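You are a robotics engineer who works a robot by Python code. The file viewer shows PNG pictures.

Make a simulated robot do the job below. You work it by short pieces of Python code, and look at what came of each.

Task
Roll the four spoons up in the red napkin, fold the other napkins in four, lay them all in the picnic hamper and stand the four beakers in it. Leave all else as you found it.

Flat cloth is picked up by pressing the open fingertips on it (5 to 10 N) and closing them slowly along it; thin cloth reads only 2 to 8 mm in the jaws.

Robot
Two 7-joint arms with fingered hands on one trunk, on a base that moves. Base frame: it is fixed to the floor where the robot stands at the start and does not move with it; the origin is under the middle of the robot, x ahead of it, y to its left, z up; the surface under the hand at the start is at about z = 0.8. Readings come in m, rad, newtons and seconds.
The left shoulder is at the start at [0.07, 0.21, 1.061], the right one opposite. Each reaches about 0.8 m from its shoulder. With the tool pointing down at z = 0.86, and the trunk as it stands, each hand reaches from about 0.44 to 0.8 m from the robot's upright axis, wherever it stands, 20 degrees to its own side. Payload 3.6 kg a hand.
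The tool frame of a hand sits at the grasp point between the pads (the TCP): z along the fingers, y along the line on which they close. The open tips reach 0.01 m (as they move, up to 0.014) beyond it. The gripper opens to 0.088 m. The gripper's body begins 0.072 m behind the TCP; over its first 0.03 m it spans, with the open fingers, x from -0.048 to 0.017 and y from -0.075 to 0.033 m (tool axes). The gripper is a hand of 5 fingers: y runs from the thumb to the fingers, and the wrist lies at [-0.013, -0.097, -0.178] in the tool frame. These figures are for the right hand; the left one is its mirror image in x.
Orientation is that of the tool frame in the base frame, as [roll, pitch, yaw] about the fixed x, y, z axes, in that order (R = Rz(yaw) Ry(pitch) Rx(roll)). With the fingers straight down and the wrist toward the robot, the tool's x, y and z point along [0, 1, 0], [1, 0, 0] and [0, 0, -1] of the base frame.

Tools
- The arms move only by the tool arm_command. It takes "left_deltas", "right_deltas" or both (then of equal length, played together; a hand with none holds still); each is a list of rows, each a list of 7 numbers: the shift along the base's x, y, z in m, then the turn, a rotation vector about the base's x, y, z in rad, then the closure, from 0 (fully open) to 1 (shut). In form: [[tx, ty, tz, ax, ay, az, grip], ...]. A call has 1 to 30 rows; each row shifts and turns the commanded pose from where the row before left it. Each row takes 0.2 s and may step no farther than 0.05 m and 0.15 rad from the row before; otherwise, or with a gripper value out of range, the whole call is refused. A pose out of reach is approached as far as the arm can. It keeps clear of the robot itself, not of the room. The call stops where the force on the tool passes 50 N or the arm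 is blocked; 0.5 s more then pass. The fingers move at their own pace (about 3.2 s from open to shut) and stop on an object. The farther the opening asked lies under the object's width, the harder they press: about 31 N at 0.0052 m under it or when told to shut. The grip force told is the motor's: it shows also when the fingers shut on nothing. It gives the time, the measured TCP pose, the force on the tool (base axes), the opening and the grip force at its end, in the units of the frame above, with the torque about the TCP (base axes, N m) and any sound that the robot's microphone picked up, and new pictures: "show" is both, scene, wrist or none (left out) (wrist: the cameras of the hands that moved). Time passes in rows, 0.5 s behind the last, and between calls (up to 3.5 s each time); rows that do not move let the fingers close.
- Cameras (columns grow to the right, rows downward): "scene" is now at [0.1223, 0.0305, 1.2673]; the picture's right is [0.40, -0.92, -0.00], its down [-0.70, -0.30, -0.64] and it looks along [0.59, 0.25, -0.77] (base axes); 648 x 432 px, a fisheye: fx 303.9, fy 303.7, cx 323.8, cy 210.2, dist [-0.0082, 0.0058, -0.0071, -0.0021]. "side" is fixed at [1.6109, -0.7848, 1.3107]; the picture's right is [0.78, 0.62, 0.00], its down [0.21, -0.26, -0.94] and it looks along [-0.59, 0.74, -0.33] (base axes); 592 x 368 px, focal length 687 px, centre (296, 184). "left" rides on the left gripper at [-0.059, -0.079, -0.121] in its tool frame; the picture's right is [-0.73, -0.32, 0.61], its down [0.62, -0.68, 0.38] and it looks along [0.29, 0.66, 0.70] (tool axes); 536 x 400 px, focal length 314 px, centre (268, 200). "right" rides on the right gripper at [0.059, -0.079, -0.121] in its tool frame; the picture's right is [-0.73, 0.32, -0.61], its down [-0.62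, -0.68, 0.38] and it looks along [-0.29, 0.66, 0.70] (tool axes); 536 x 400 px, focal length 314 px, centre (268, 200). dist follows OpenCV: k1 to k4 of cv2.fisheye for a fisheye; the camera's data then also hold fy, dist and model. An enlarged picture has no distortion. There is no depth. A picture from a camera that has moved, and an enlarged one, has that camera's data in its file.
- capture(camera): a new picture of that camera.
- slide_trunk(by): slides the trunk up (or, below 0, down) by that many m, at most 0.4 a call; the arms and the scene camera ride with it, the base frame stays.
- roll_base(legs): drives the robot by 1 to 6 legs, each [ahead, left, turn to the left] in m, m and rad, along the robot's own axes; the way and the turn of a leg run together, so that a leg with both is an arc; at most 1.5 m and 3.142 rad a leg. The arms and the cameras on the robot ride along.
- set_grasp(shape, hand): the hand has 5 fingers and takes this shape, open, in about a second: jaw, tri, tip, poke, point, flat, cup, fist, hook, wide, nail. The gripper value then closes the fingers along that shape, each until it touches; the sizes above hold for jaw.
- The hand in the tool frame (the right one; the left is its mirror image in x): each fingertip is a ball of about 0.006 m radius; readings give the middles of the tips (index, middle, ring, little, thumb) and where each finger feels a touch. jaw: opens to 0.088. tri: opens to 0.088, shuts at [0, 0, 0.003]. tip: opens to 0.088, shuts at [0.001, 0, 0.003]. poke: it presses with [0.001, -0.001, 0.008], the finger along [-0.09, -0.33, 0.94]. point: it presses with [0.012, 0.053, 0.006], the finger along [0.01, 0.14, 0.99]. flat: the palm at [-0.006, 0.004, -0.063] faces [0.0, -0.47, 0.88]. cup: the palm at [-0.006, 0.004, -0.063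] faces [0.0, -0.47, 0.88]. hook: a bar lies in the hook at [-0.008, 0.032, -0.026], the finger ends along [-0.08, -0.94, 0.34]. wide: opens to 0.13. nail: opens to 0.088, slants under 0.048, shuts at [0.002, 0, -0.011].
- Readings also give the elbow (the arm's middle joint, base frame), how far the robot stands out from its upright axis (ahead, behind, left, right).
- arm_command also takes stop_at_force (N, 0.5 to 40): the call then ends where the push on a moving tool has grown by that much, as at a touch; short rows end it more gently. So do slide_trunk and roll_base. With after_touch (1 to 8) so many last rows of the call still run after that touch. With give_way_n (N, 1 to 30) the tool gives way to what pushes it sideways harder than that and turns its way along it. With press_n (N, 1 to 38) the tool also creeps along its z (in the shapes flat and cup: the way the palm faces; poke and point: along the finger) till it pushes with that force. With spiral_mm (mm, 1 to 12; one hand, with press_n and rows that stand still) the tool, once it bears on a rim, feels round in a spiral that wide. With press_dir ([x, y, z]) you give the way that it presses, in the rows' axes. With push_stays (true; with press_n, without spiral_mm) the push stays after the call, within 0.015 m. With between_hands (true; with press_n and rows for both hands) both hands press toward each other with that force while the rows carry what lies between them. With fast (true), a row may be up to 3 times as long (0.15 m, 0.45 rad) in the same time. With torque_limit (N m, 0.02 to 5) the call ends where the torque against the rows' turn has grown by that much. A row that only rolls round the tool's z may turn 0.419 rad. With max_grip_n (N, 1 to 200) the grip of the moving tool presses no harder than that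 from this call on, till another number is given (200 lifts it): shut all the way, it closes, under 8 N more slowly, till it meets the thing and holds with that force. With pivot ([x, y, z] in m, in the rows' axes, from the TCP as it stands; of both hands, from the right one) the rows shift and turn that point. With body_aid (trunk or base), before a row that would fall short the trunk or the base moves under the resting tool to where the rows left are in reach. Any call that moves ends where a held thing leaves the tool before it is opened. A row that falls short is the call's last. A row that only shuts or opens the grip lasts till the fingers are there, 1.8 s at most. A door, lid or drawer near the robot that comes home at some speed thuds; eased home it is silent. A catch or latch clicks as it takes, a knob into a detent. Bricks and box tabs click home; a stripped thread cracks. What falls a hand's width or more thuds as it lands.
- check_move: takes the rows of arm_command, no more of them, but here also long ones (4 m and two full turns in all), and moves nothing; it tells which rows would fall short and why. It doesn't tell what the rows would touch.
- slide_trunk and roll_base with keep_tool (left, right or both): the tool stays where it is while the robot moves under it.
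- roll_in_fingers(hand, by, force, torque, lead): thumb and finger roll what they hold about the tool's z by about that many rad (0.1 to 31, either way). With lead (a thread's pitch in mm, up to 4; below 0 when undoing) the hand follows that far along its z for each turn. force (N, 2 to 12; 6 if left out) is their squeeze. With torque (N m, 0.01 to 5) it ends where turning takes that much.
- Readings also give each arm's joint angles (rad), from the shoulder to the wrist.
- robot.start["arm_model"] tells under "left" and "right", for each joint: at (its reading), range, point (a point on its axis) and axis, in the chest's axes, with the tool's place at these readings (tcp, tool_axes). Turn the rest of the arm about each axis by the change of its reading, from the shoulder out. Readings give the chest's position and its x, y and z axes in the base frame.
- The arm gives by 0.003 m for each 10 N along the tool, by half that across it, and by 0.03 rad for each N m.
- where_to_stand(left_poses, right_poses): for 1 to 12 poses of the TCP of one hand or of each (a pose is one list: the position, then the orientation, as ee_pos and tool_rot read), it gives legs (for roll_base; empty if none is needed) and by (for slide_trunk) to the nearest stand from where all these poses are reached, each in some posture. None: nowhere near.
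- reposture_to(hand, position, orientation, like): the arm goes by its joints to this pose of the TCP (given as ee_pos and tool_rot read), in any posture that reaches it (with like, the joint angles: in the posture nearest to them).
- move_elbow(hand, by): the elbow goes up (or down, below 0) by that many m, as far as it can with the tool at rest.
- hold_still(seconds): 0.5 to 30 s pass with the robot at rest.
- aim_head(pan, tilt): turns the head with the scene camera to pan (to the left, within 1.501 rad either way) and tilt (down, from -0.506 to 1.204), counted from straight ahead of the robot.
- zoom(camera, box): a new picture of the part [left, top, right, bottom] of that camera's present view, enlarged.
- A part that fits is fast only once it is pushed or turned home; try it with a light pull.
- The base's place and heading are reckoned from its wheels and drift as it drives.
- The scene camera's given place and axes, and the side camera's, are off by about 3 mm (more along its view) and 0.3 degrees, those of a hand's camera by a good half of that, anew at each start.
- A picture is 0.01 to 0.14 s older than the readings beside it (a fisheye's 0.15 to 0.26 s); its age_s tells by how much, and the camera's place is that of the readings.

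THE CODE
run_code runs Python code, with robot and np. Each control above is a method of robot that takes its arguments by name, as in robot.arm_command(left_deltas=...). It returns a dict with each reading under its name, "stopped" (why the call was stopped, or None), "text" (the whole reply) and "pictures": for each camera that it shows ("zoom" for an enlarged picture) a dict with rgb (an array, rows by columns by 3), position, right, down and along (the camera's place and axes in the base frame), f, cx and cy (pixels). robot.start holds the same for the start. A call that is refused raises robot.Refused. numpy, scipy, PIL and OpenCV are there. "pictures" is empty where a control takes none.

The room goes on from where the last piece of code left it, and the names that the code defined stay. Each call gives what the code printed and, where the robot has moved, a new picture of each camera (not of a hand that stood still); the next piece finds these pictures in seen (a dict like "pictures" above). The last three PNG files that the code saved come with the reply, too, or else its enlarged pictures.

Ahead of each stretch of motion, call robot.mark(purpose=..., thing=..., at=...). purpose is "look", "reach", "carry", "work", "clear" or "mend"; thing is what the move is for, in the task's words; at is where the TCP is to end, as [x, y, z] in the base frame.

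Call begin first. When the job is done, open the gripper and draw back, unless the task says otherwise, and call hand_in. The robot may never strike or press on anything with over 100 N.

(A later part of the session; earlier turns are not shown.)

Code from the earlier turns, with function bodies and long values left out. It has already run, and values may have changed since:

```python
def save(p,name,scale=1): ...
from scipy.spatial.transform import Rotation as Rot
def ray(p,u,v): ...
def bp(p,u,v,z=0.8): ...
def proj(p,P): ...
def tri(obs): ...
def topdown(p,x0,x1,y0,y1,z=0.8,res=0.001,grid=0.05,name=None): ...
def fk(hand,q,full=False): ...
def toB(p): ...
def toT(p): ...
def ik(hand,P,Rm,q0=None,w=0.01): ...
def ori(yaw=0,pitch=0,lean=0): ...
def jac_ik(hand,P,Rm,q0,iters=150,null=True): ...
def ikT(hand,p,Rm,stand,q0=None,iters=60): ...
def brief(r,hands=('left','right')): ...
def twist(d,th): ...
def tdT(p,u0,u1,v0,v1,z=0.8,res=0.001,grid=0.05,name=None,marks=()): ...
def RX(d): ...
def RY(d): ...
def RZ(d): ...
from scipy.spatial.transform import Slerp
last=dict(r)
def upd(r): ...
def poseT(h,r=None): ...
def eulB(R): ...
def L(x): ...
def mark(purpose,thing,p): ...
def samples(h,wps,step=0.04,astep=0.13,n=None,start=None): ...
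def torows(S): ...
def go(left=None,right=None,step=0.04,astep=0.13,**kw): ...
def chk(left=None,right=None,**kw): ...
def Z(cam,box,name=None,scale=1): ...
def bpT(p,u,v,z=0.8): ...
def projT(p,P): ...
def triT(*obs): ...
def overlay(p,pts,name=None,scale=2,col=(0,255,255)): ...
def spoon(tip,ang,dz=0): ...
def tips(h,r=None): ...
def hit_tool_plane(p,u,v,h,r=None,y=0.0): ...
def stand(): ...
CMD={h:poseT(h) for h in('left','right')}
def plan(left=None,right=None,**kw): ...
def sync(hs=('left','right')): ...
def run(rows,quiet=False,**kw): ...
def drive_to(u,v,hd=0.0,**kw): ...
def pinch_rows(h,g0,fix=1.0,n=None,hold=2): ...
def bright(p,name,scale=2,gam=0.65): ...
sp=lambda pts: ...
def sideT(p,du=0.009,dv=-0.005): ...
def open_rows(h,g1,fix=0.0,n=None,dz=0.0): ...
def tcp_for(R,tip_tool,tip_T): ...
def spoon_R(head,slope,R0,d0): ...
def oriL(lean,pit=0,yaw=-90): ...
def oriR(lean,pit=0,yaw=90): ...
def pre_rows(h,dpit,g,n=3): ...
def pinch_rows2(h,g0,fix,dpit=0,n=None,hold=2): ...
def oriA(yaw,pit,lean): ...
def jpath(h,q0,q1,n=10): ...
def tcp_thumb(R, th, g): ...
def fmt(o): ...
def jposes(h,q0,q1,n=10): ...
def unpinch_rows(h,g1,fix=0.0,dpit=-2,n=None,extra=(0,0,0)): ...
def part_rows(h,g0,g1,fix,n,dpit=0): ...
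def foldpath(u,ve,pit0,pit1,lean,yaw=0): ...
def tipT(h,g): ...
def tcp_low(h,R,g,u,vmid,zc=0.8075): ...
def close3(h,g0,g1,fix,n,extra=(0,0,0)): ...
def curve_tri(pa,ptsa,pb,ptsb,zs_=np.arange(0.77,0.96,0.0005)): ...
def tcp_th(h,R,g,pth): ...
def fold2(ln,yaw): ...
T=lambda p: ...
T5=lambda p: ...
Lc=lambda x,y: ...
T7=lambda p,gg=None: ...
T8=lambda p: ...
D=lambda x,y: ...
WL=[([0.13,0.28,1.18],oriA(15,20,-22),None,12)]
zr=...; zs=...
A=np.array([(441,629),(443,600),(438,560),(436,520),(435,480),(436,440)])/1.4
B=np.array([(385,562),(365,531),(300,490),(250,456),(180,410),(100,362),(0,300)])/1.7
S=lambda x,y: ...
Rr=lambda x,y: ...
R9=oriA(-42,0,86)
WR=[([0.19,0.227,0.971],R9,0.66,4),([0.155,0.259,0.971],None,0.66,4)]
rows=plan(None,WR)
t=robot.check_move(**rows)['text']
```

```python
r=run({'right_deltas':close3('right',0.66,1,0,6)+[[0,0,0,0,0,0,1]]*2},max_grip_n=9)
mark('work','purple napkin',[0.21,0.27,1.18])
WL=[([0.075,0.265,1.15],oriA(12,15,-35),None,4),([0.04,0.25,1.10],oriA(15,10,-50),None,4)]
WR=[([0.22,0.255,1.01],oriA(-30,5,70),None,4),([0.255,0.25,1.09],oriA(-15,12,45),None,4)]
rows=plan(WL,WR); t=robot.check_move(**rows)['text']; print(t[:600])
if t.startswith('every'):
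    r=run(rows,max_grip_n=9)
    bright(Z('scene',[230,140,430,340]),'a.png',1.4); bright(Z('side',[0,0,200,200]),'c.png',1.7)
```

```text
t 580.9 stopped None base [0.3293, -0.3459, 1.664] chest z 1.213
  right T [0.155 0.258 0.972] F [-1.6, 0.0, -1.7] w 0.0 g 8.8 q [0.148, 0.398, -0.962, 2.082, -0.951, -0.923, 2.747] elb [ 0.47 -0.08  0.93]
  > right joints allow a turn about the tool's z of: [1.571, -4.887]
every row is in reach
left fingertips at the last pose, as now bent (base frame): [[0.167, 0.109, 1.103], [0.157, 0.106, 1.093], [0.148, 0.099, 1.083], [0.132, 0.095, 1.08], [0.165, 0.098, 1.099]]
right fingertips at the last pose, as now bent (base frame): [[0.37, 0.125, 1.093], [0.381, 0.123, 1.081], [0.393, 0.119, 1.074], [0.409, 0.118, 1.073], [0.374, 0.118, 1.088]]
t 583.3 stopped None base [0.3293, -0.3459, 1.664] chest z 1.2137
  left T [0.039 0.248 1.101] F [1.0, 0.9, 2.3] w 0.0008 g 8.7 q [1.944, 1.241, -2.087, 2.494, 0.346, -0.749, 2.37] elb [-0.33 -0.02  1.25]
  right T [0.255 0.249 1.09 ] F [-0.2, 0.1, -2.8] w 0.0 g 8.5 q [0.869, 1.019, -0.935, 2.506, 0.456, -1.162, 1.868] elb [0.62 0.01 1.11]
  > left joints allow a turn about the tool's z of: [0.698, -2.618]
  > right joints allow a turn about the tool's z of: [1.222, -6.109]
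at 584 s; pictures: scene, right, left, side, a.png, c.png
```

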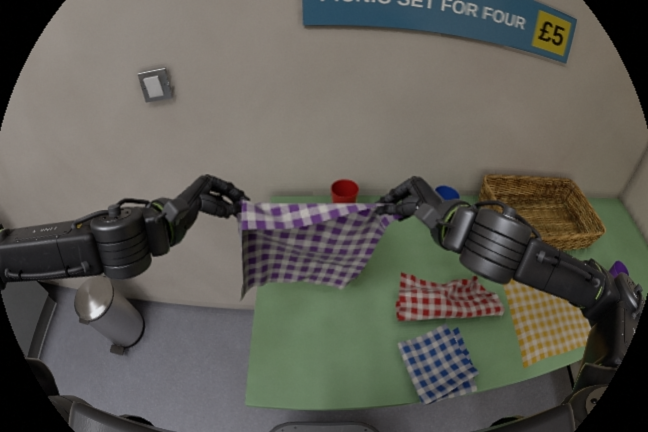

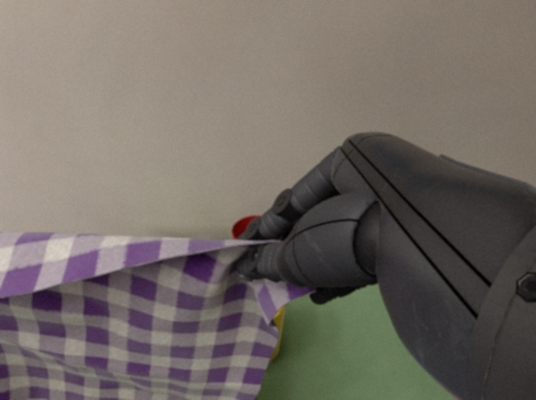

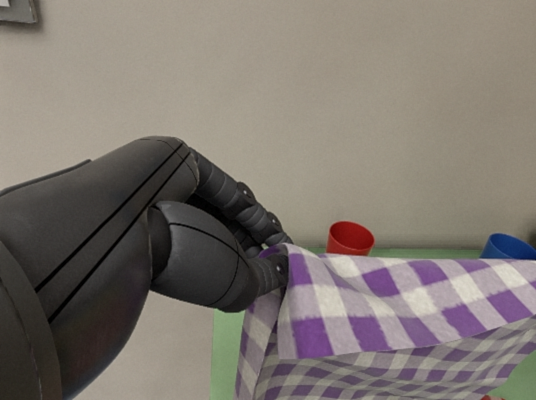

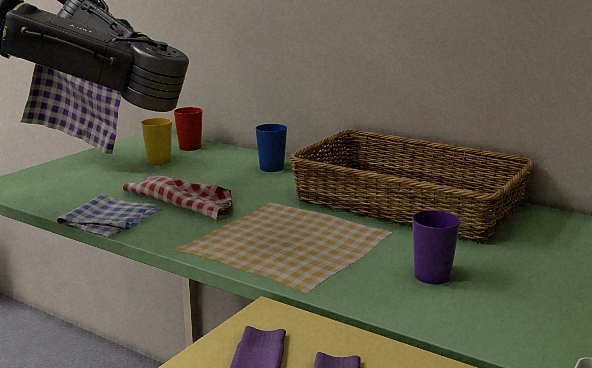

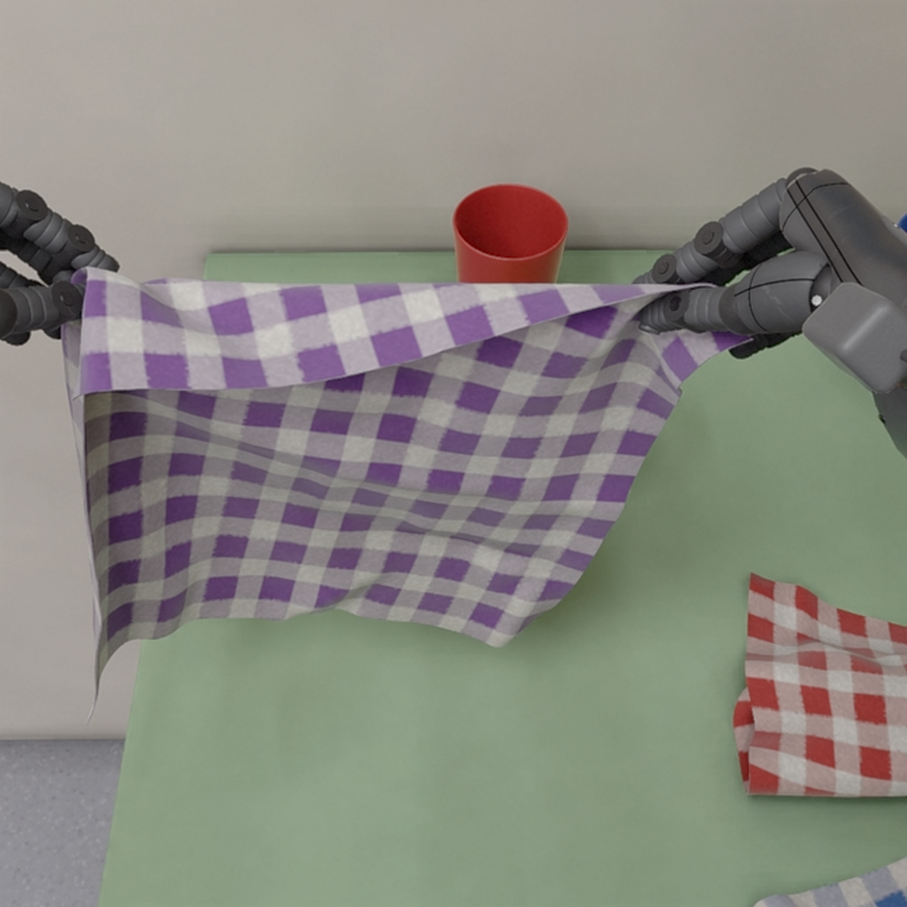

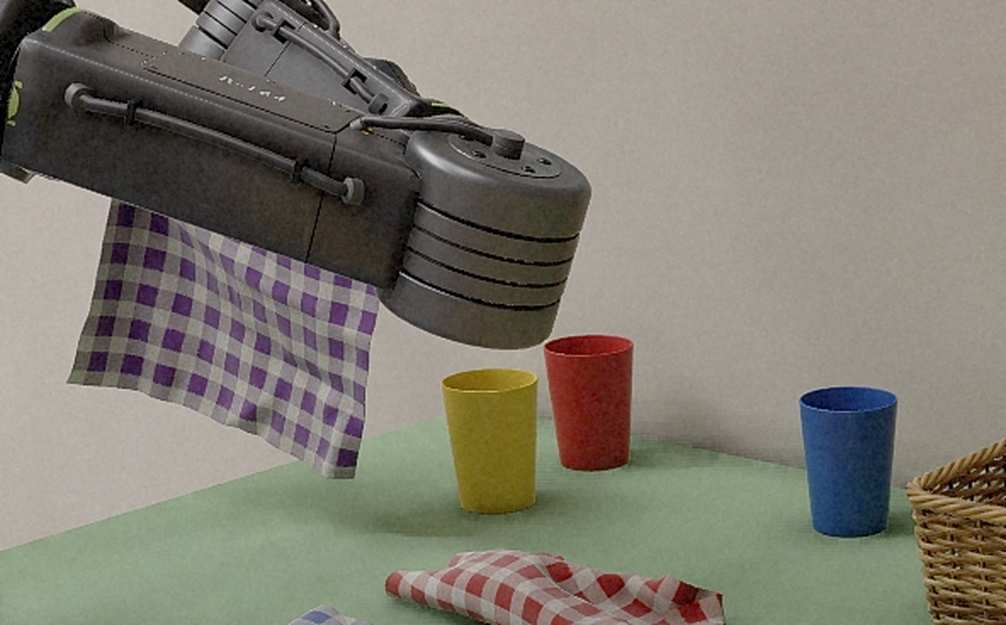

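```python
WL=[([0.055,0.245,1.02],oriA(25,5,-70),None,5),([0.10,0.24,0.975],oriA(35,0,-84),None,4)]
WR=[([0.215,0.275,1.15],oriA(0,20,30),None,5),([0.165,0.285,1.175],oriA(10,22,15),None,4)]
rows=plan(WL,WR); t=robot.check_move(**rows)['text']; print(t[:700])
if t.startswith('every'):
    r=run(rows,max_grip_n=9)
    rows=plan([(None,None,0.62,5),([0.055,0.205,0.96],None,0.6,4)],None); print(robot.check_move(**rows)['text'][:200])
    r=run(rows); upd(robot.hold_still(seconds=0.5))
    zs=Z('scene',[230,130,430,340]); bright(zs,'a.png',1.4); zd=Z('side',[0,0,200,200]); bright(zd,'c.png',1.7); zl=robot.capture(camera='left')['pictures']['left']; bright(zl,'b.png',1.7)
```

```text
every row is in reach
left fingertips at the last pose, as now bent (base frame): [[0.222, 0.104, 0.98], [0.222, 0.101, 0.966], [0.222, 0.095, 0.953], [0.212, 0.089, 0.941], [0.227, 0.094, 0.975]]
right fingertips at the last pose, as now bent (base frame): [[0.276, 0.15, 1.175], [0.291, 0.153, 1.171], [0.305, 0.153, 1.17], [0.319, 0.156, 1.176], [0.284, 0.146, 1.172]]
t 587.8 stopped None base [0.3294, -0.3459, 1.664] chest z 1.2125
  left T [0.1   0.239 0.976] F [1.8, 0.9, 3.1] w 0.0008 g 9.4 q [0.337, 0.841, -1.148, 2.253, -0.836, -0.92, 3.011] elb [-0.26 -0.06  1.  ]
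  right T [0.164 0.285 1.175] F [-0.1, -0.6, -2.3] w 0.0 g 8.8 q [1.669, 0.648, -1.372, 2.21, 0.801, -1.316, 1.508] elb [0.54 0.12 1.24]
  > left joints allow a turn about the tool's z of: [0.349, -1.745]
  > right joints allow a turn about the tool's z of: [2.443, -2.793]
every row is in reach
left fingertips at the last pose, as now bent (base frame): [[0.18, 0.065, 0.965], [0.18, 0.062, 0.951], [0.18, 0.056, 0.938], [0.17, 0.05, 0.926], [0.185, 0.055, 0.96]]
t 591.6 stopped None base [0.3293, -0.3459, 1.664] chest z 1.2136
  left T [0.055 0.204 0.96 ] F [1.6, 0.9, 2.2] w 0.0354 g 0.0 q [-0.127, 0.873, -0.747, 2.304, -0.983, -0.679, 3.019] elb [-0.27 -0.15  1.  ]
  > left joints allow a turn about the tool's z of: [0.175, -1.92]
at 593 s; pictures: scene, right, left, side, a.png, c.png, b.png
```

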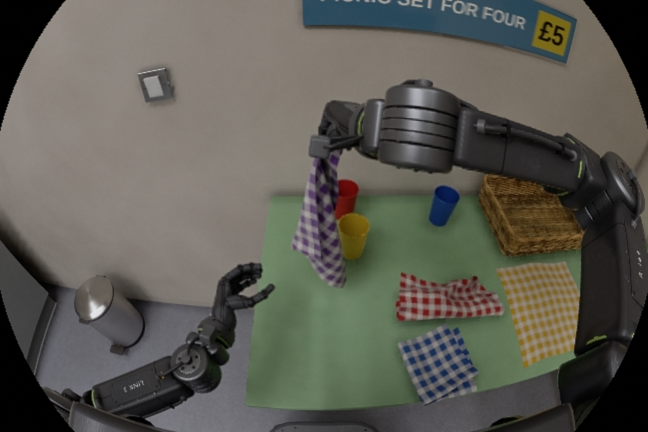

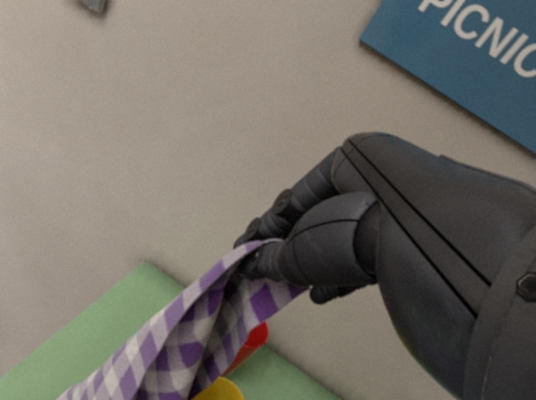

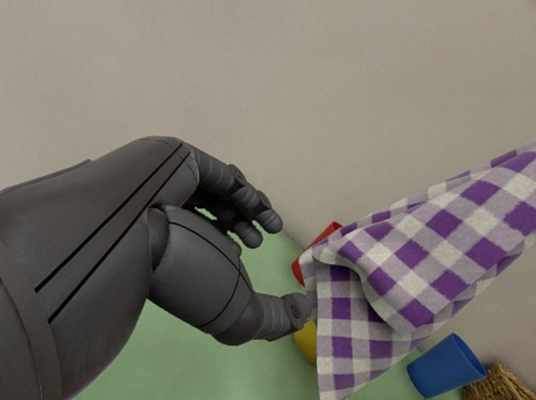

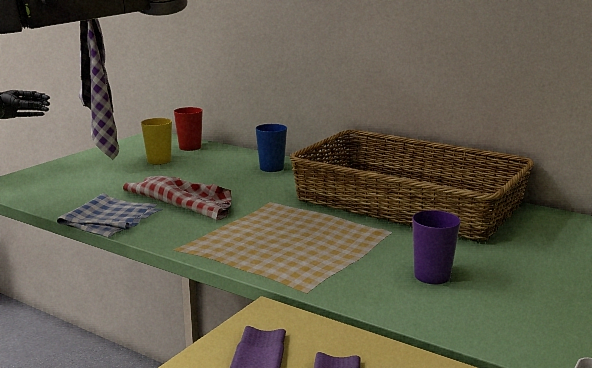

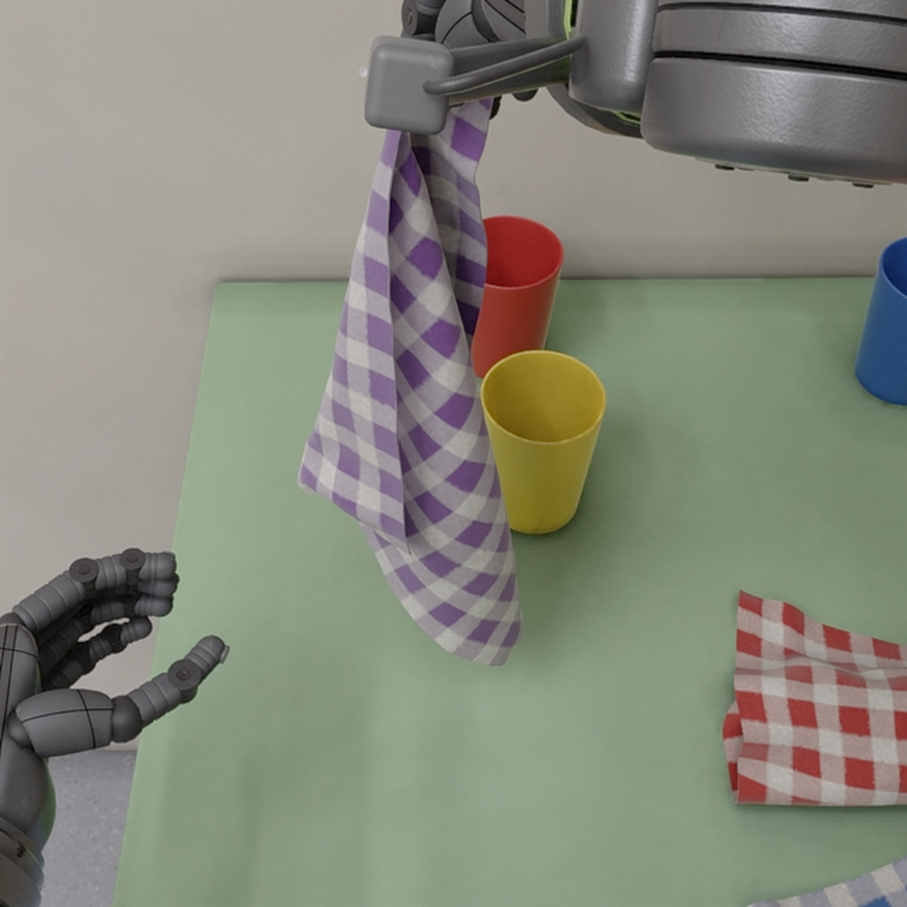

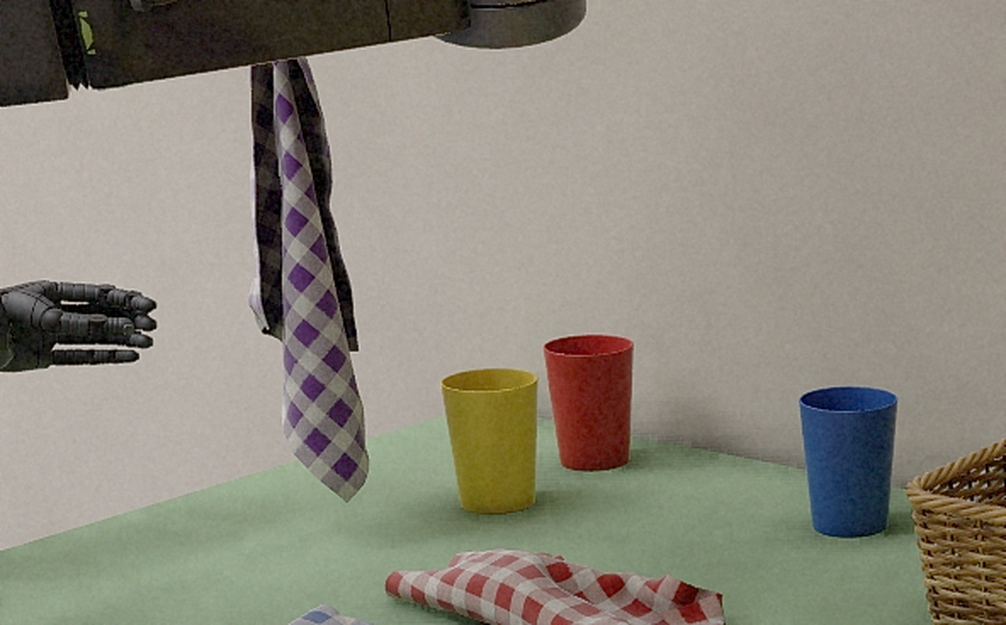

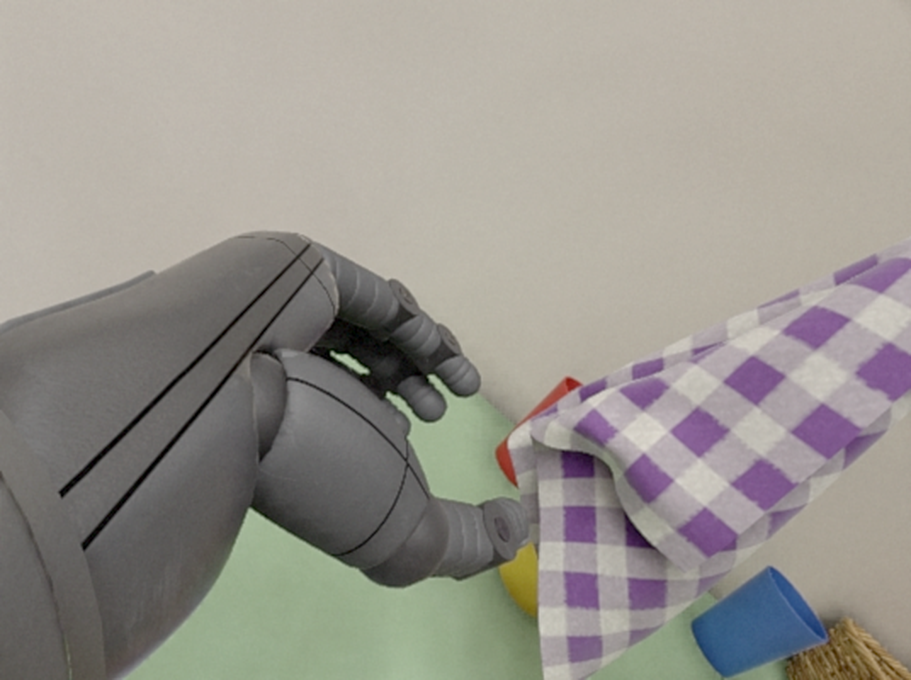

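```python
S=lambda x,y:(zs,x/1.4,y/1.4); Lc=lambda x,y:(zl,x/1.7,y/1.7); D=lambda x,y:(zd,x/1.7,y/1.7)
for n,a,b in [('M',(409,553),(690,571)),('hem1',(404,520),(737,540)),('hem3',(398,440),(825,480)),('bot',(355,518),(612,470)),('fold',(300,485),(520,432)),('low',(505,665),(545,690))]:
    p,e=triT(S(*a),Lc(*b)); print(n,p.round(4),e.round(4))
for yw,pit,ln in [(-20,22,15),(-35,22,15),(-50,22,15),(-35,22,30),(-50,22,30),(-50,35,20),(-65,22,30)]:
    q=np.array(last['right_joint angles'])
    for s in np.linspace(0,1,6)[1:]:
        R=Slerp([0,1],Rot.from_matrix([CMD['right'][1],oriA(yw,pit,ln)]))(s).as_matrix(); o=ikT('right',CMD['right'][0]+s*np.array([0.02,0.0,0]),R,stand(),q); q=o[0]
    print('R',yw,pit,ln,fmt(o))
for yw in (40,55,70,85):
    q=np.array(last['left_joint angles']); print('L',yw,fmt(ikT('left',[0.15,0.28,0.97],oriA(yw,0,-84),stand(),q)))
```

```text
M [0.155 0.23  0.963] [0.001 0.001]
hem1 [0.154 0.232 0.984] [0.003 0.003]
hem3 [0.155 0.242 1.022] [0.008 0.008]
bot [0.126 0.257 0.959] [0.004 0.004]
fold [0.099 0.291 0.933] [0.001 0.001]
low [0.202 0.249 0.846] [0.01 0.01]
R -20 22 15 [ 2.54  0.23 -2.22  2.16  1.14 -1.17  2.4 ] e0.000/0.00 m0.24 el[0.42 0.04 1.46]
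R -35 22 15 [ 2.63  0.01 -2.27  2.05  1.42 -1.22  2.51] e0.000/0.00 m0.19 el[0.35 0.02 1.47]
R -50 22 15 [ 2.67 -0.17 -2.33  1.89  1.7  -1.29  2.55] e0.000/0.00 m0.12 el[0.3  0.01 1.47]
R -35 22 30 [ 2.54  0.18 -2.23  2.21  1.07 -1.27  2.79] e0.000/0.00 m0.15 el[0.41 0.05 1.46]
R -50 22 30 [ 2.64 -0.06 -2.29  2.08  1.39 -1.28  2.89] e0.000/0.00 m0.11 el[0.33 0.02 1.47]
R -50 35 20 [ 2.69 -0.29 -2.35  1.97  1.54 -1.36  2.75] e0.000/0.00 m0.06 el[0.26 0.   1.46]
R -65 22 30 [ 2.69 -0.26 -2.35  1.9   1.71 -1.32  2.89] e0.000/0.00 m0.10 el[0.27 0.   1.47]
L 40 [-0.02  0.26 -0.64  2.07 -0.74 -0.64  2.39] e0.000/0.00 m0.44 el[-0.11 -0.13  0.91]
L 55 [-0.09  0.05 -0.66  2.01 -1.1  -0.81  2.5 ] e0.000/0.00 m0.46 el[-0.05 -0.15  0.91]
L 70 [-0.08 -0.11 -0.7   1.89 -1.4  -1.02  2.64] e0.000/0.00 m0.29 el[ 0.   -0.14  0.91]
L 85 [-0.04 -0.28 -0.7   1.71 -1.63 -1.24  2.75] e0.000/0.00 m0.12 el[ 0.05 -0.13  0.92]
at 593 s; pictures: none, as the robot has not moved
```

```python
mark('reach','purple napkin',[0.135,0.275,0.985])
R10=oriA(62,0,-84)
WL=[([0.085,0.20,0.985],R10,0.7,10)]
WR=[([0.18,0.285,1.175],oriA(-42,20,18),None,10)]
rows=plan(WL,WR); t=robot.check_move(**rows)['text']; print(t[:700])
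if t.startswith('every'):
    r=run(rows,max_grip_n=9); upd(robot.hold_still(seconds=0.5))
    zs=Z('scene',[230,130,430,340]); bright(zs,'a.png',1.4); zd=Z('side',[0,0,200,200]); bright(zd,'c.png',1.7); zl=robot.capture(camera='left')['pictures']['left']; bright(zl,'b.png',1.7)
```

```text
every row is in reach
left fingertips at the last pose, as now bent (base frame): [[0.192, 0.067, 0.99], [0.191, 0.066, 0.975], [0.189, 0.062, 0.963], [0.184, 0.052, 0.951], [0.235, 0.048, 0.985]]
right fingertips at the last pose, as now bent (base frame): [[0.296, 0.156, 1.175], [0.309, 0.147, 1.17], [0.317, 0.135, 1.168], [0.328, 0.126, 1.175], [0.298, 0.147, 1.172]]
t 595.7 stopped None base [0.3294, -0.3459, 1.664] chest z 1.2133
  left T [0.085 0.199 0.986] F [2.0, 0.4, 0.4] w 0.0278 g 0.0 q [-0.223, 0.333, -0.794, 2.32, -1.201, -1.098, 2.627] elb [-0.13 -0.19  0.92]
  right T [0.18  0.284 1.176] F [-0.8, -0.3, -0.9] w 0.0 g 8.9 q [2.51, 0.066, -2.152, 1.997, 1.417, -1.417, 2.557] elb [0.37 0.05 1.45]
  > left joints allow a turn about the tool's z of: [4.189, -0.873]
  > right joints allow a turn about the tool's z of: [1.047, -1.745]
at 596 s; pictures: scene, right, left, side, a.png, c.png, b.png
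```

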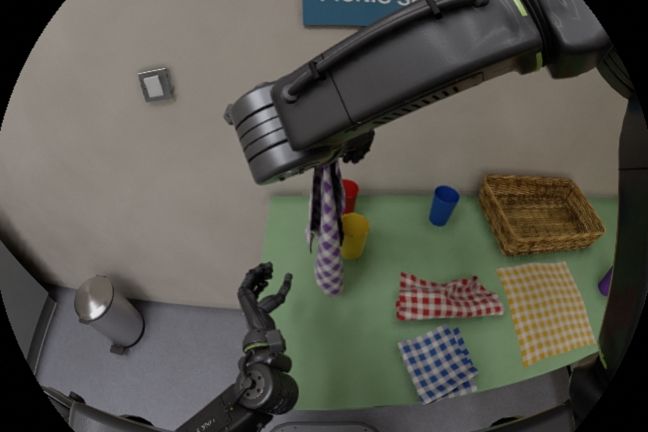

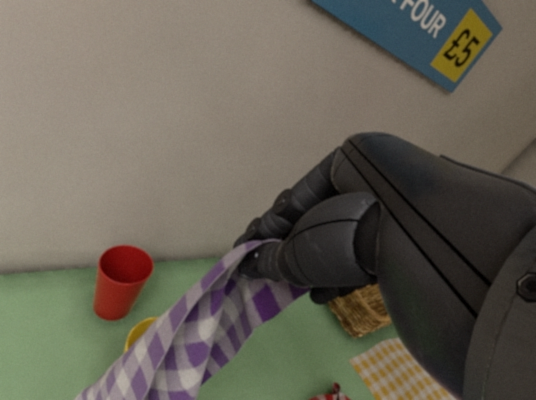

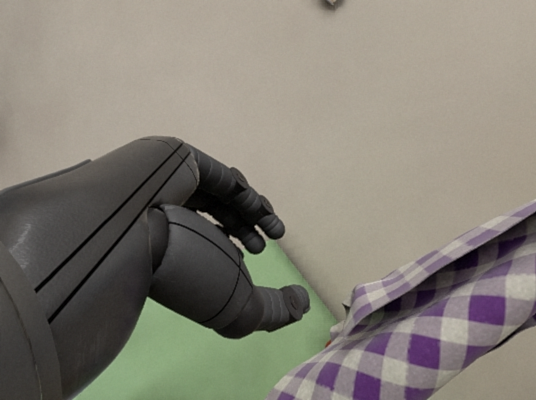

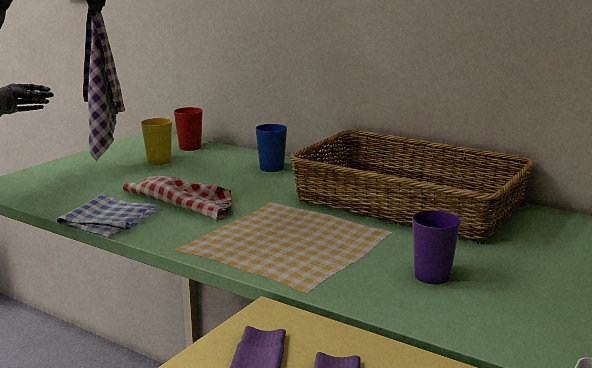

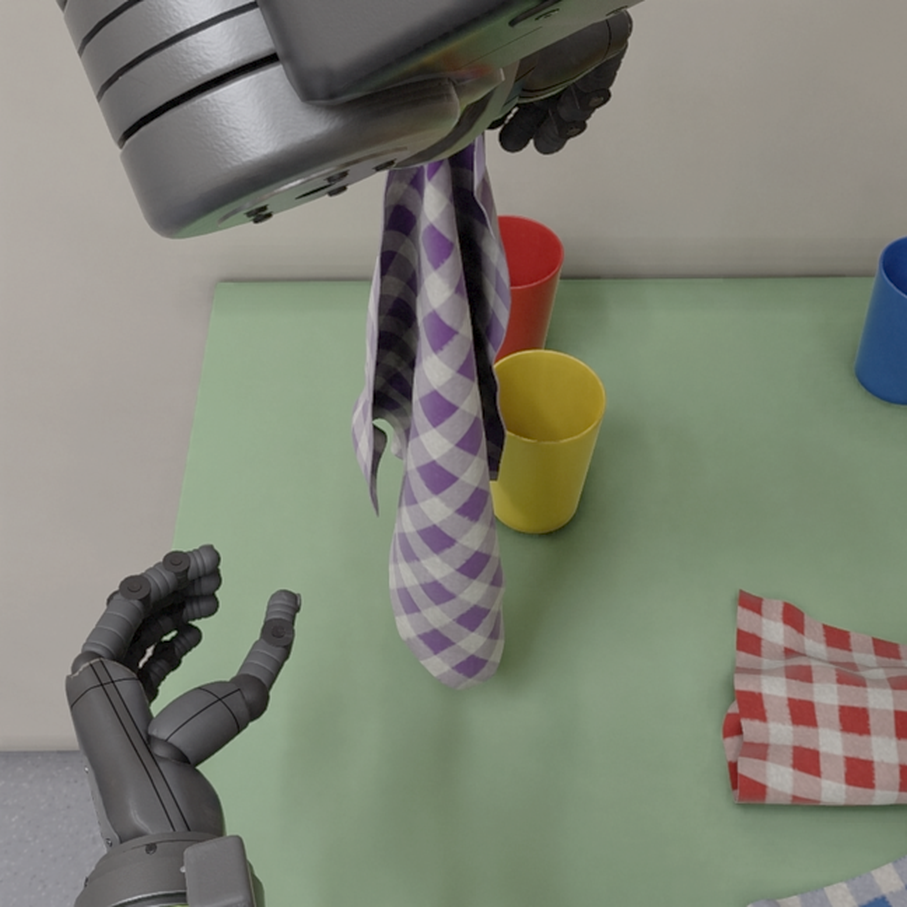

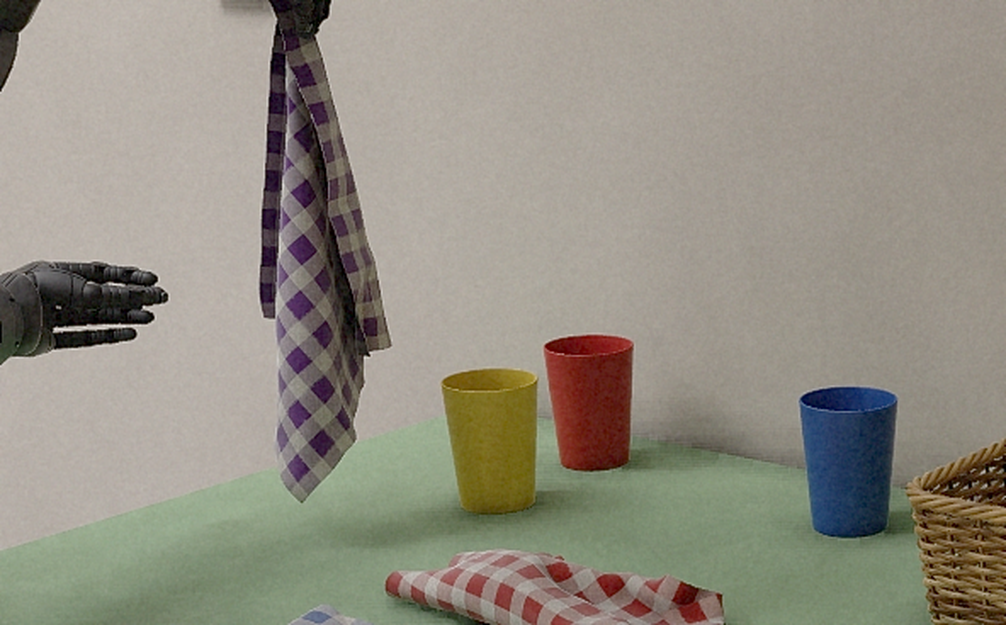

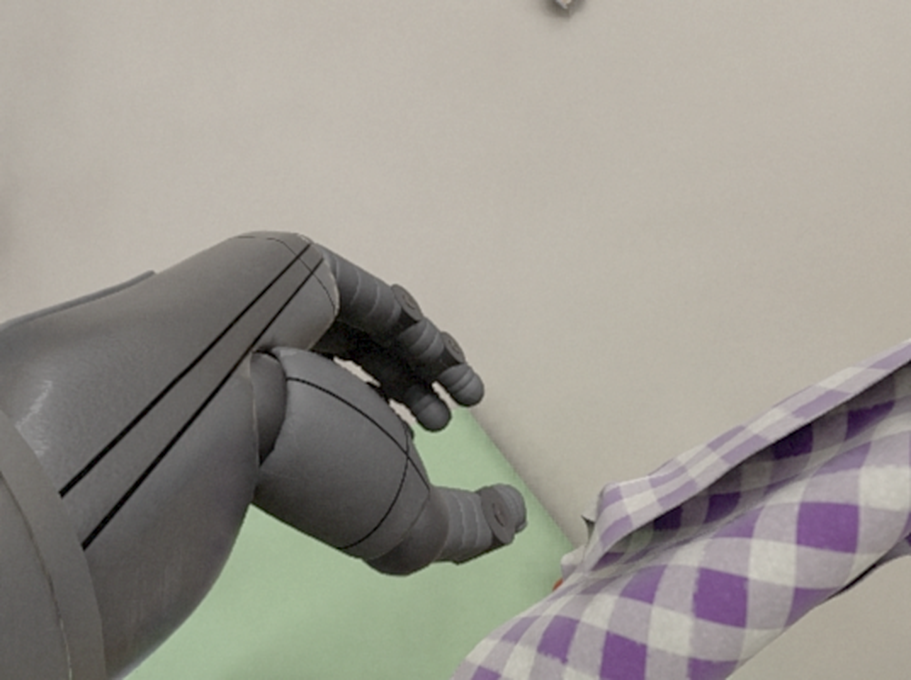

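```python
A=np.array([(378,514),(372,490),(371,460),(372,420),(373,380),(376,330)])/1.4
B=np.array([(590,562),(603,548),(640,524),(700,487),(780,435),(850,385),(910,352)])/1.7
print(curve_tri(zs,A,zl,B,np.arange(0.9,1.12,0.0005)).round(4))
B=np.array([(264,318),(260,290),(261,240),(263,180),(266,110)])/1.7
print(curve_tri(zs,A,zd,B,np.arange(0.9,1.12,0.0005)).round(4))
S=lambda x,y:(zs,x/1.4,y/1.4); Lc=lambda x,y:(zl,x/1.7,y/1.7); D=lambda x,y:(zd,x/1.7,y/1.7)
print(triT(S(378,516),D(264,317)), triT(S(353,428),Lc(603,487)))
print([bpT(zs,402/1.4,y/1.4,0.975).round(3) for y in (440,470,500)])
```

```text
[[0.14  0.25  0.966 2.256]
 [0.138 0.25  0.984 0.067]
 [0.138 0.248 1.009 0.108]
 [0.139 0.251 1.033 0.142]
 [0.14  0.256 1.054 0.263]
 [0.142 0.261 1.078 0.097]]
[[0.14  0.254 0.961 7.312]
 [0.137 0.265 0.964 0.193]
 [0.137 0.265 0.988 0.158]
 [0.138 0.268 1.013 0.119]
 [0.139 0.271 1.037 0.216]
 [0.141 0.274 1.065 0.278]]
(array([0.142, 0.256, 0.964]), array([0.005, 0.005])) (array([0.127, 0.298, 0.971]), array([0., 0.]))
[array([0.151, 0.287, 0.975]), array([0.151, 0.269, 0.975]), array([0.152, 0.251, 0.975])]
at 596 s; pictures: none, as the robot has not moved
```

```python
R10=oriA(70,0,-84); g=0.7; T10=lambda p:tcp_th('left',R10,g,p)
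WL=[(T10([0.143,0.226,0.992]),R10,g,4),(T10([0.1465,0.265,0.992]),None,g,4)]
rows=plan(WL,None); t=robot.check_move(**rows)['text']; print(t[:400])
if t.startswith('every'):
    r=run(rows); print(tips('left').round(3))
    bright(Z('scene',[270,200,370,300]),'a.png',1.3); bright(Z('left',[190,140,450,390]),'b.png',1.5)
```

```text
every row is in reach
left fingertips at the last pose, as now bent (base frame): [[0.23, 0.137, 0.997], [0.23, 0.136, 0.983], [0.228, 0.132, 0.97], [0.223, 0.121, 0.958], [0.267, 0.126, 0.992]]
t 598.5 stopped None base [0.3294, -0.3459, 1.664] chest z 1.2127
  left T [0.127 0.269 0.993] F [2.6, -0.5, -0.9] w 0.0278 g 0.1 q [-0.017, 0.037, -0.782, 2.04, -1.258, -1.173, 2.569] elb [-0.04 -0.13  0.9 ]
  > left joints allow a turn about the tool's z of: [4.712, -0.524]
[[0.11  0.28  0.997]
 [0.111 0.278 0.984]
 [0.107 0.274 0.97 ]
 [0.102 0.264 0.959]
 [0.147 0.265 0.993]]
at 598 s; pictures: scene, left, side, a.png, b.png
```

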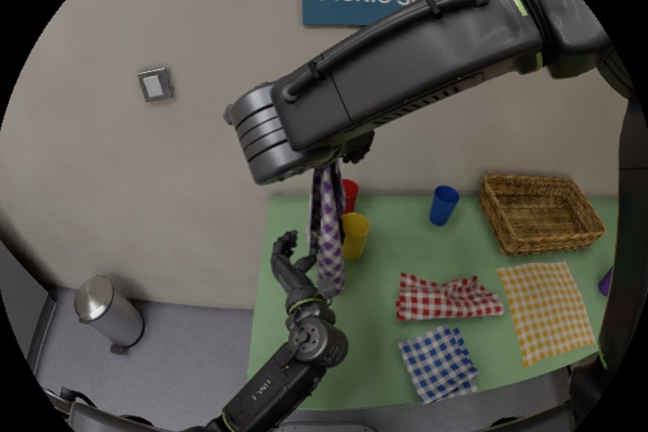

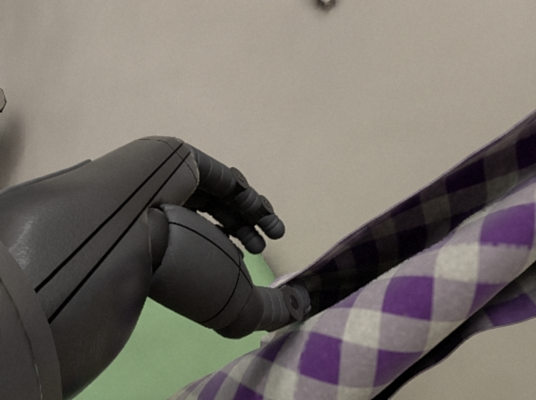

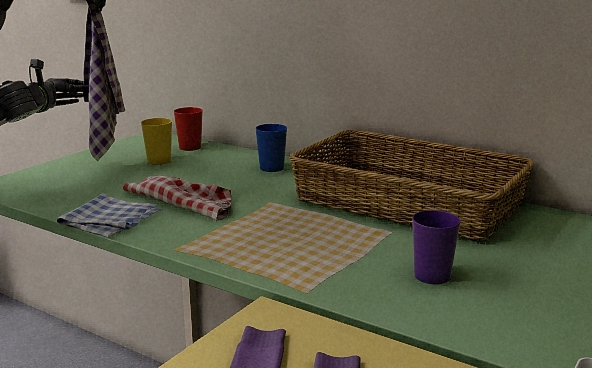

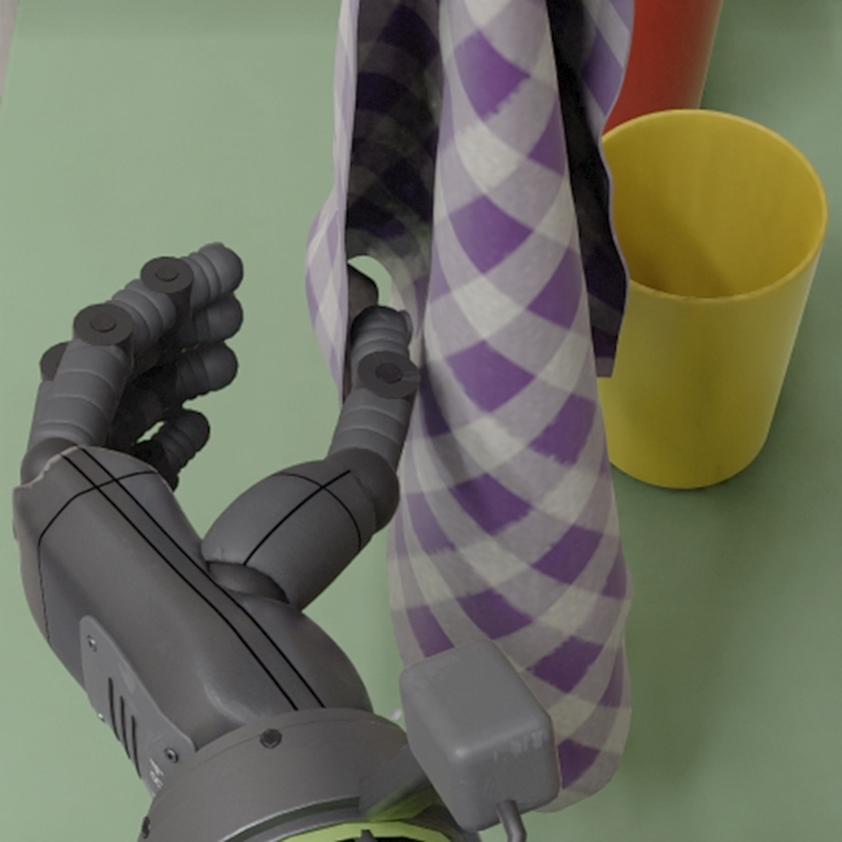

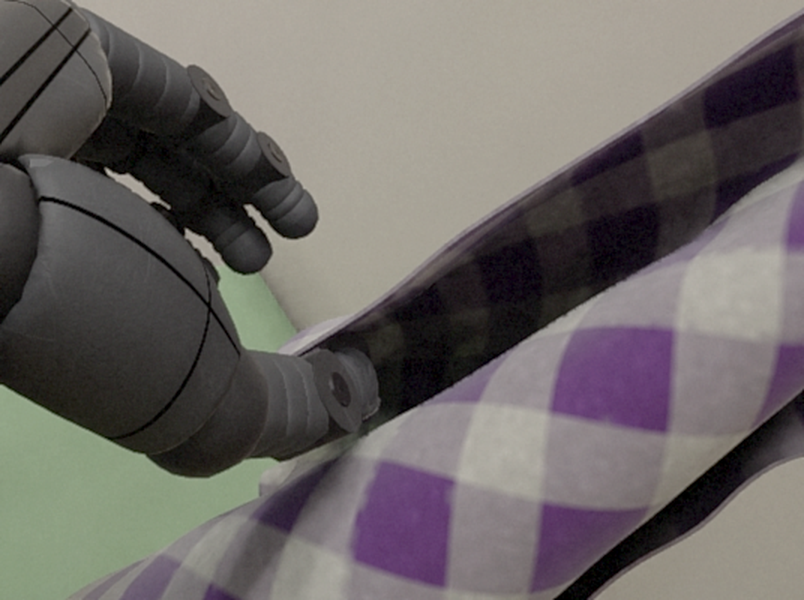

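```python
r=run({'left_deltas':close3('left',0.7,1,-1,6,(-0.002,0.004,0))+[[0,0,0,0,0,0,1]]*2},max_grip_n=9)
mark('work','purple napkin',[0.05,0.27,1.10])
WL=[([0.075,0.27,1.02],oriA(40,5,-65),None,6),([0.048,0.28,1.10],oriA(5,12,-28),None,7)]
WR=[([0.215,0.283,1.16],oriA(-20,17,22),None,6),([0.255,0.28,1.10],oriA(-5,12,28),None,7)]
rows=plan(WL,WR); t=robot.check_move(**rows)['text']; print(t[:700])
if t.startswith('every'):
    r=run(rows,max_grip_n=9)
    bright(Z('scene',[230,140,430,340]),'a.png',1.4); bright(Z('side',[0,0,200,200]),'c.png',1.7)
```

```text
t 600.8 stopped None base [0.3293, -0.3459, 1.664] chest z 1.2127
  left T [0.137 0.269 0.993] F [1.8, -0.1, -0.2] w 0.0 g 8.5 q [-0.012, 0.012, -0.796, 2.016, -1.278, -1.178, 2.573] elb [-0.03 -0.13  0.91]
  > left joints allow a turn about the tool's z of: [4.538, -0.349]
every row is in reach
left fingertips at the last pose, as now bent (base frame): [[0.174, 0.136, 1.1], [0.161, 0.132, 1.092], [0.148, 0.129, 1.089], [0.132, 0.127, 1.093], [0.17, 0.127, 1.097]]
right fingertips at the last pose, as now bent (base frame): [[0.367, 0.154, 1.101], [0.381, 0.153, 1.093], [0.394, 0.15, 1.09], [0.409, 0.151, 1.093], [0.373, 0.148, 1.097]]
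t 604.2 stopped None base [0.3294, -0.3459, 1.664] chest z 1.2126
  left T [0.048 0.279 1.1  ] F [2.1, 0.1, 1.5] w 0.0 g 8.6 q [0.906, 0.894, -0.749, 2.34, 0.756, -1.34, 1.363] elb [-0.27  0.03  1.1 ]
  right T [0.254 0.279 1.101] F [-0.9, -0.1, -2.2] w 0.0 g 9.4 q [2.189, 0.888, -2.199, 2.34, 0.693, -0.846, 2.101] elb [0.6  0.04 1.32]
  > left joints allow a turn about the tool's z of: [3.491, -2.443]
  > right joints allow a turn about the tool's z of: [2.443, -6.283]
at 605 s; pictures: scene, right, left, side, a.png, c.png
```

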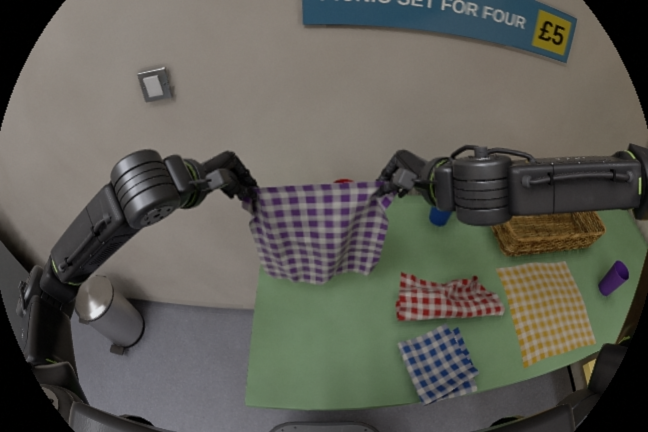

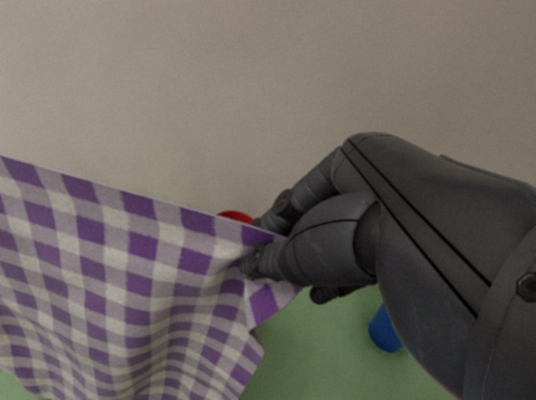

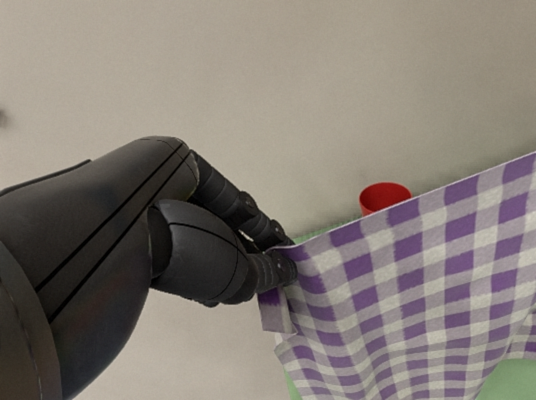

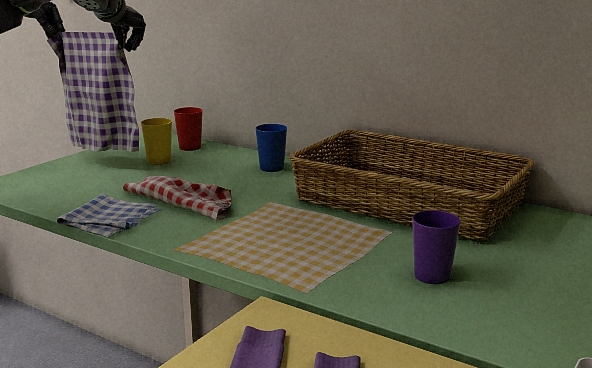

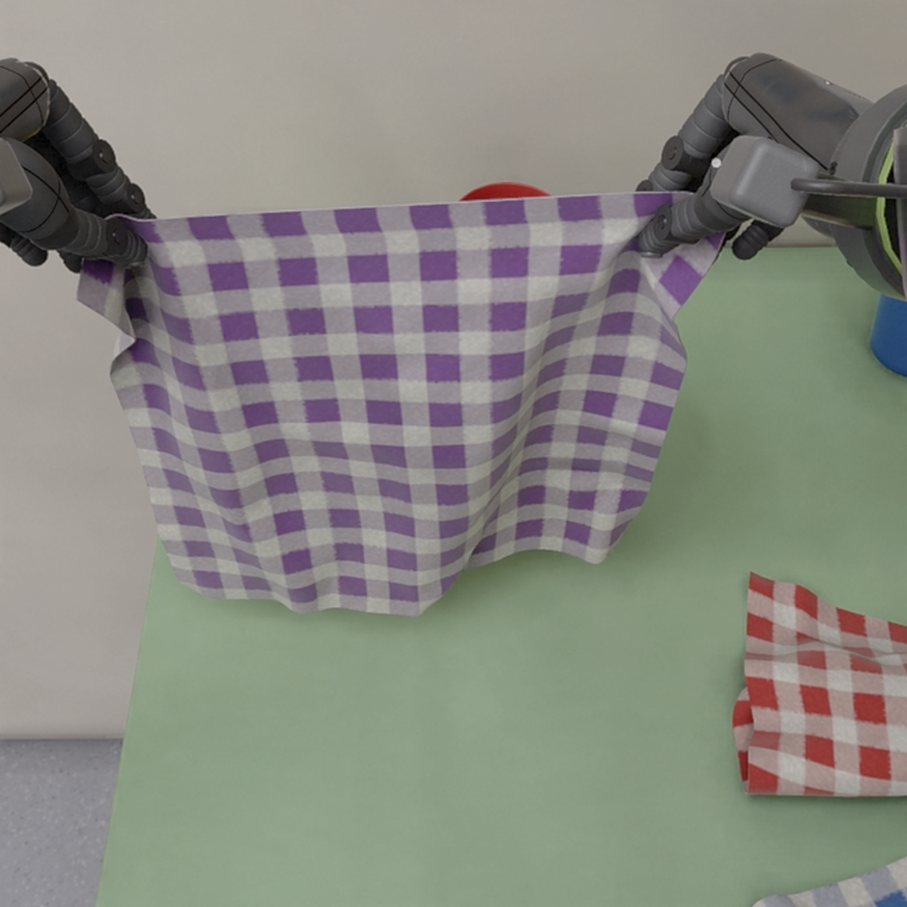

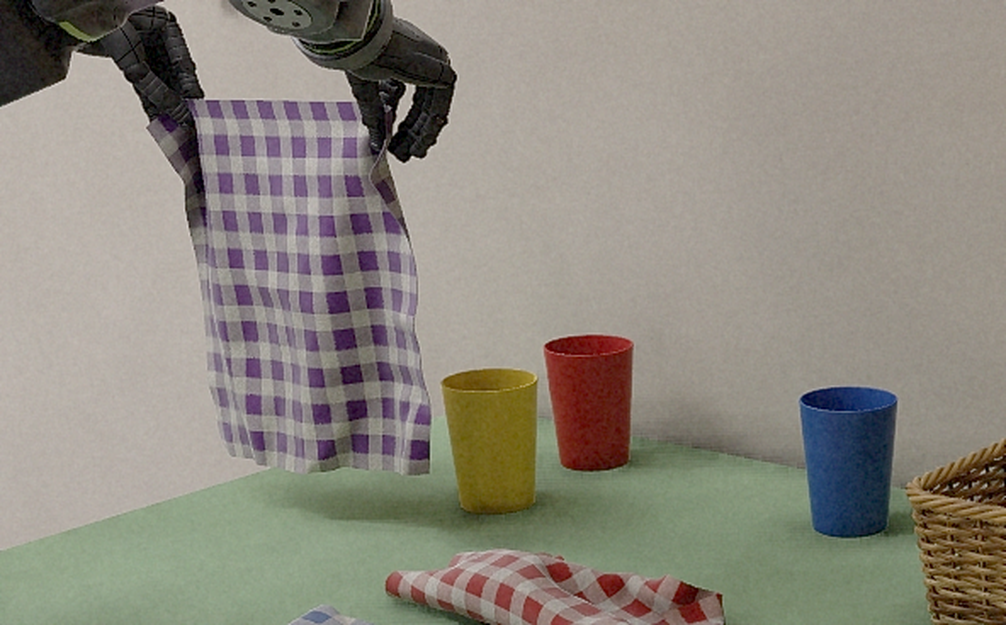

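```python
mark('work','purple napkin',[0.015,0.07,0.92])
r=drive_to(0.125,-0.345,keep_tool='both')
def two(v,z,pit,ln,uL=0.013,w=0.207,n=None,dv=0.0):
    return ([uL,v+dv,z],oriA(0,pit,-ln),None,n),([uL+w,v-dv,z],oriA(0,pit,ln),None,n)
P=[two(0.30,1.075,15,14,n=4),two(0.255,1.04,18,14,n=4),two(0.17,0.975,18,16,n=6),two(0.075,0.905,18,18,n=6)]
rows=plan([p[0] for p in P],[p[1] for p in P]); t=robot.check_move(**rows)['text']; print(t[:700])
```

```text
t 608.8 stopped None base [0.3009, -0.4932, 1.665] chest z 1.2127
  left T [0.049 0.278 1.1  ] F [2.5, -0.5, 1.6] w 0.0 g 8.6 q [1.079, 0.565, -0.841, 1.77, 0.714, -1.213, 1.126] elb [-0.23 -0.03  1.1 ]
  right T [0.256 0.276 1.1  ] F [-1.1, -0.7, -2.6] w 0.0 g 9.2 q [2.145, 0.738, -2.299, 1.796, 0.96, -0.457, 1.777] elb [ 0.52 -0.07  1.33]
stand [ 0.124 -0.346  0.126  1.213]
every row is in reach
left fingertips at the last pose, as now bent (base frame): [[0.158, -0.071, 0.905], [0.143, -0.076, 0.899], [0.13, -0.077, 0.897], [0.114, -0.078, 0.904], [0.154, -0.079, 0.901]]
right fingertips at the last pose, as now bent (base frame): [[0.35, -0.053, 0.905], [0.365, -0.051, 0.9], [0.379, -0.054, 0.898], [0.393, -0.053, 0.904], [0.357, -0.057, 0.902]]
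at 609 s; pictures: scene, right, side
```

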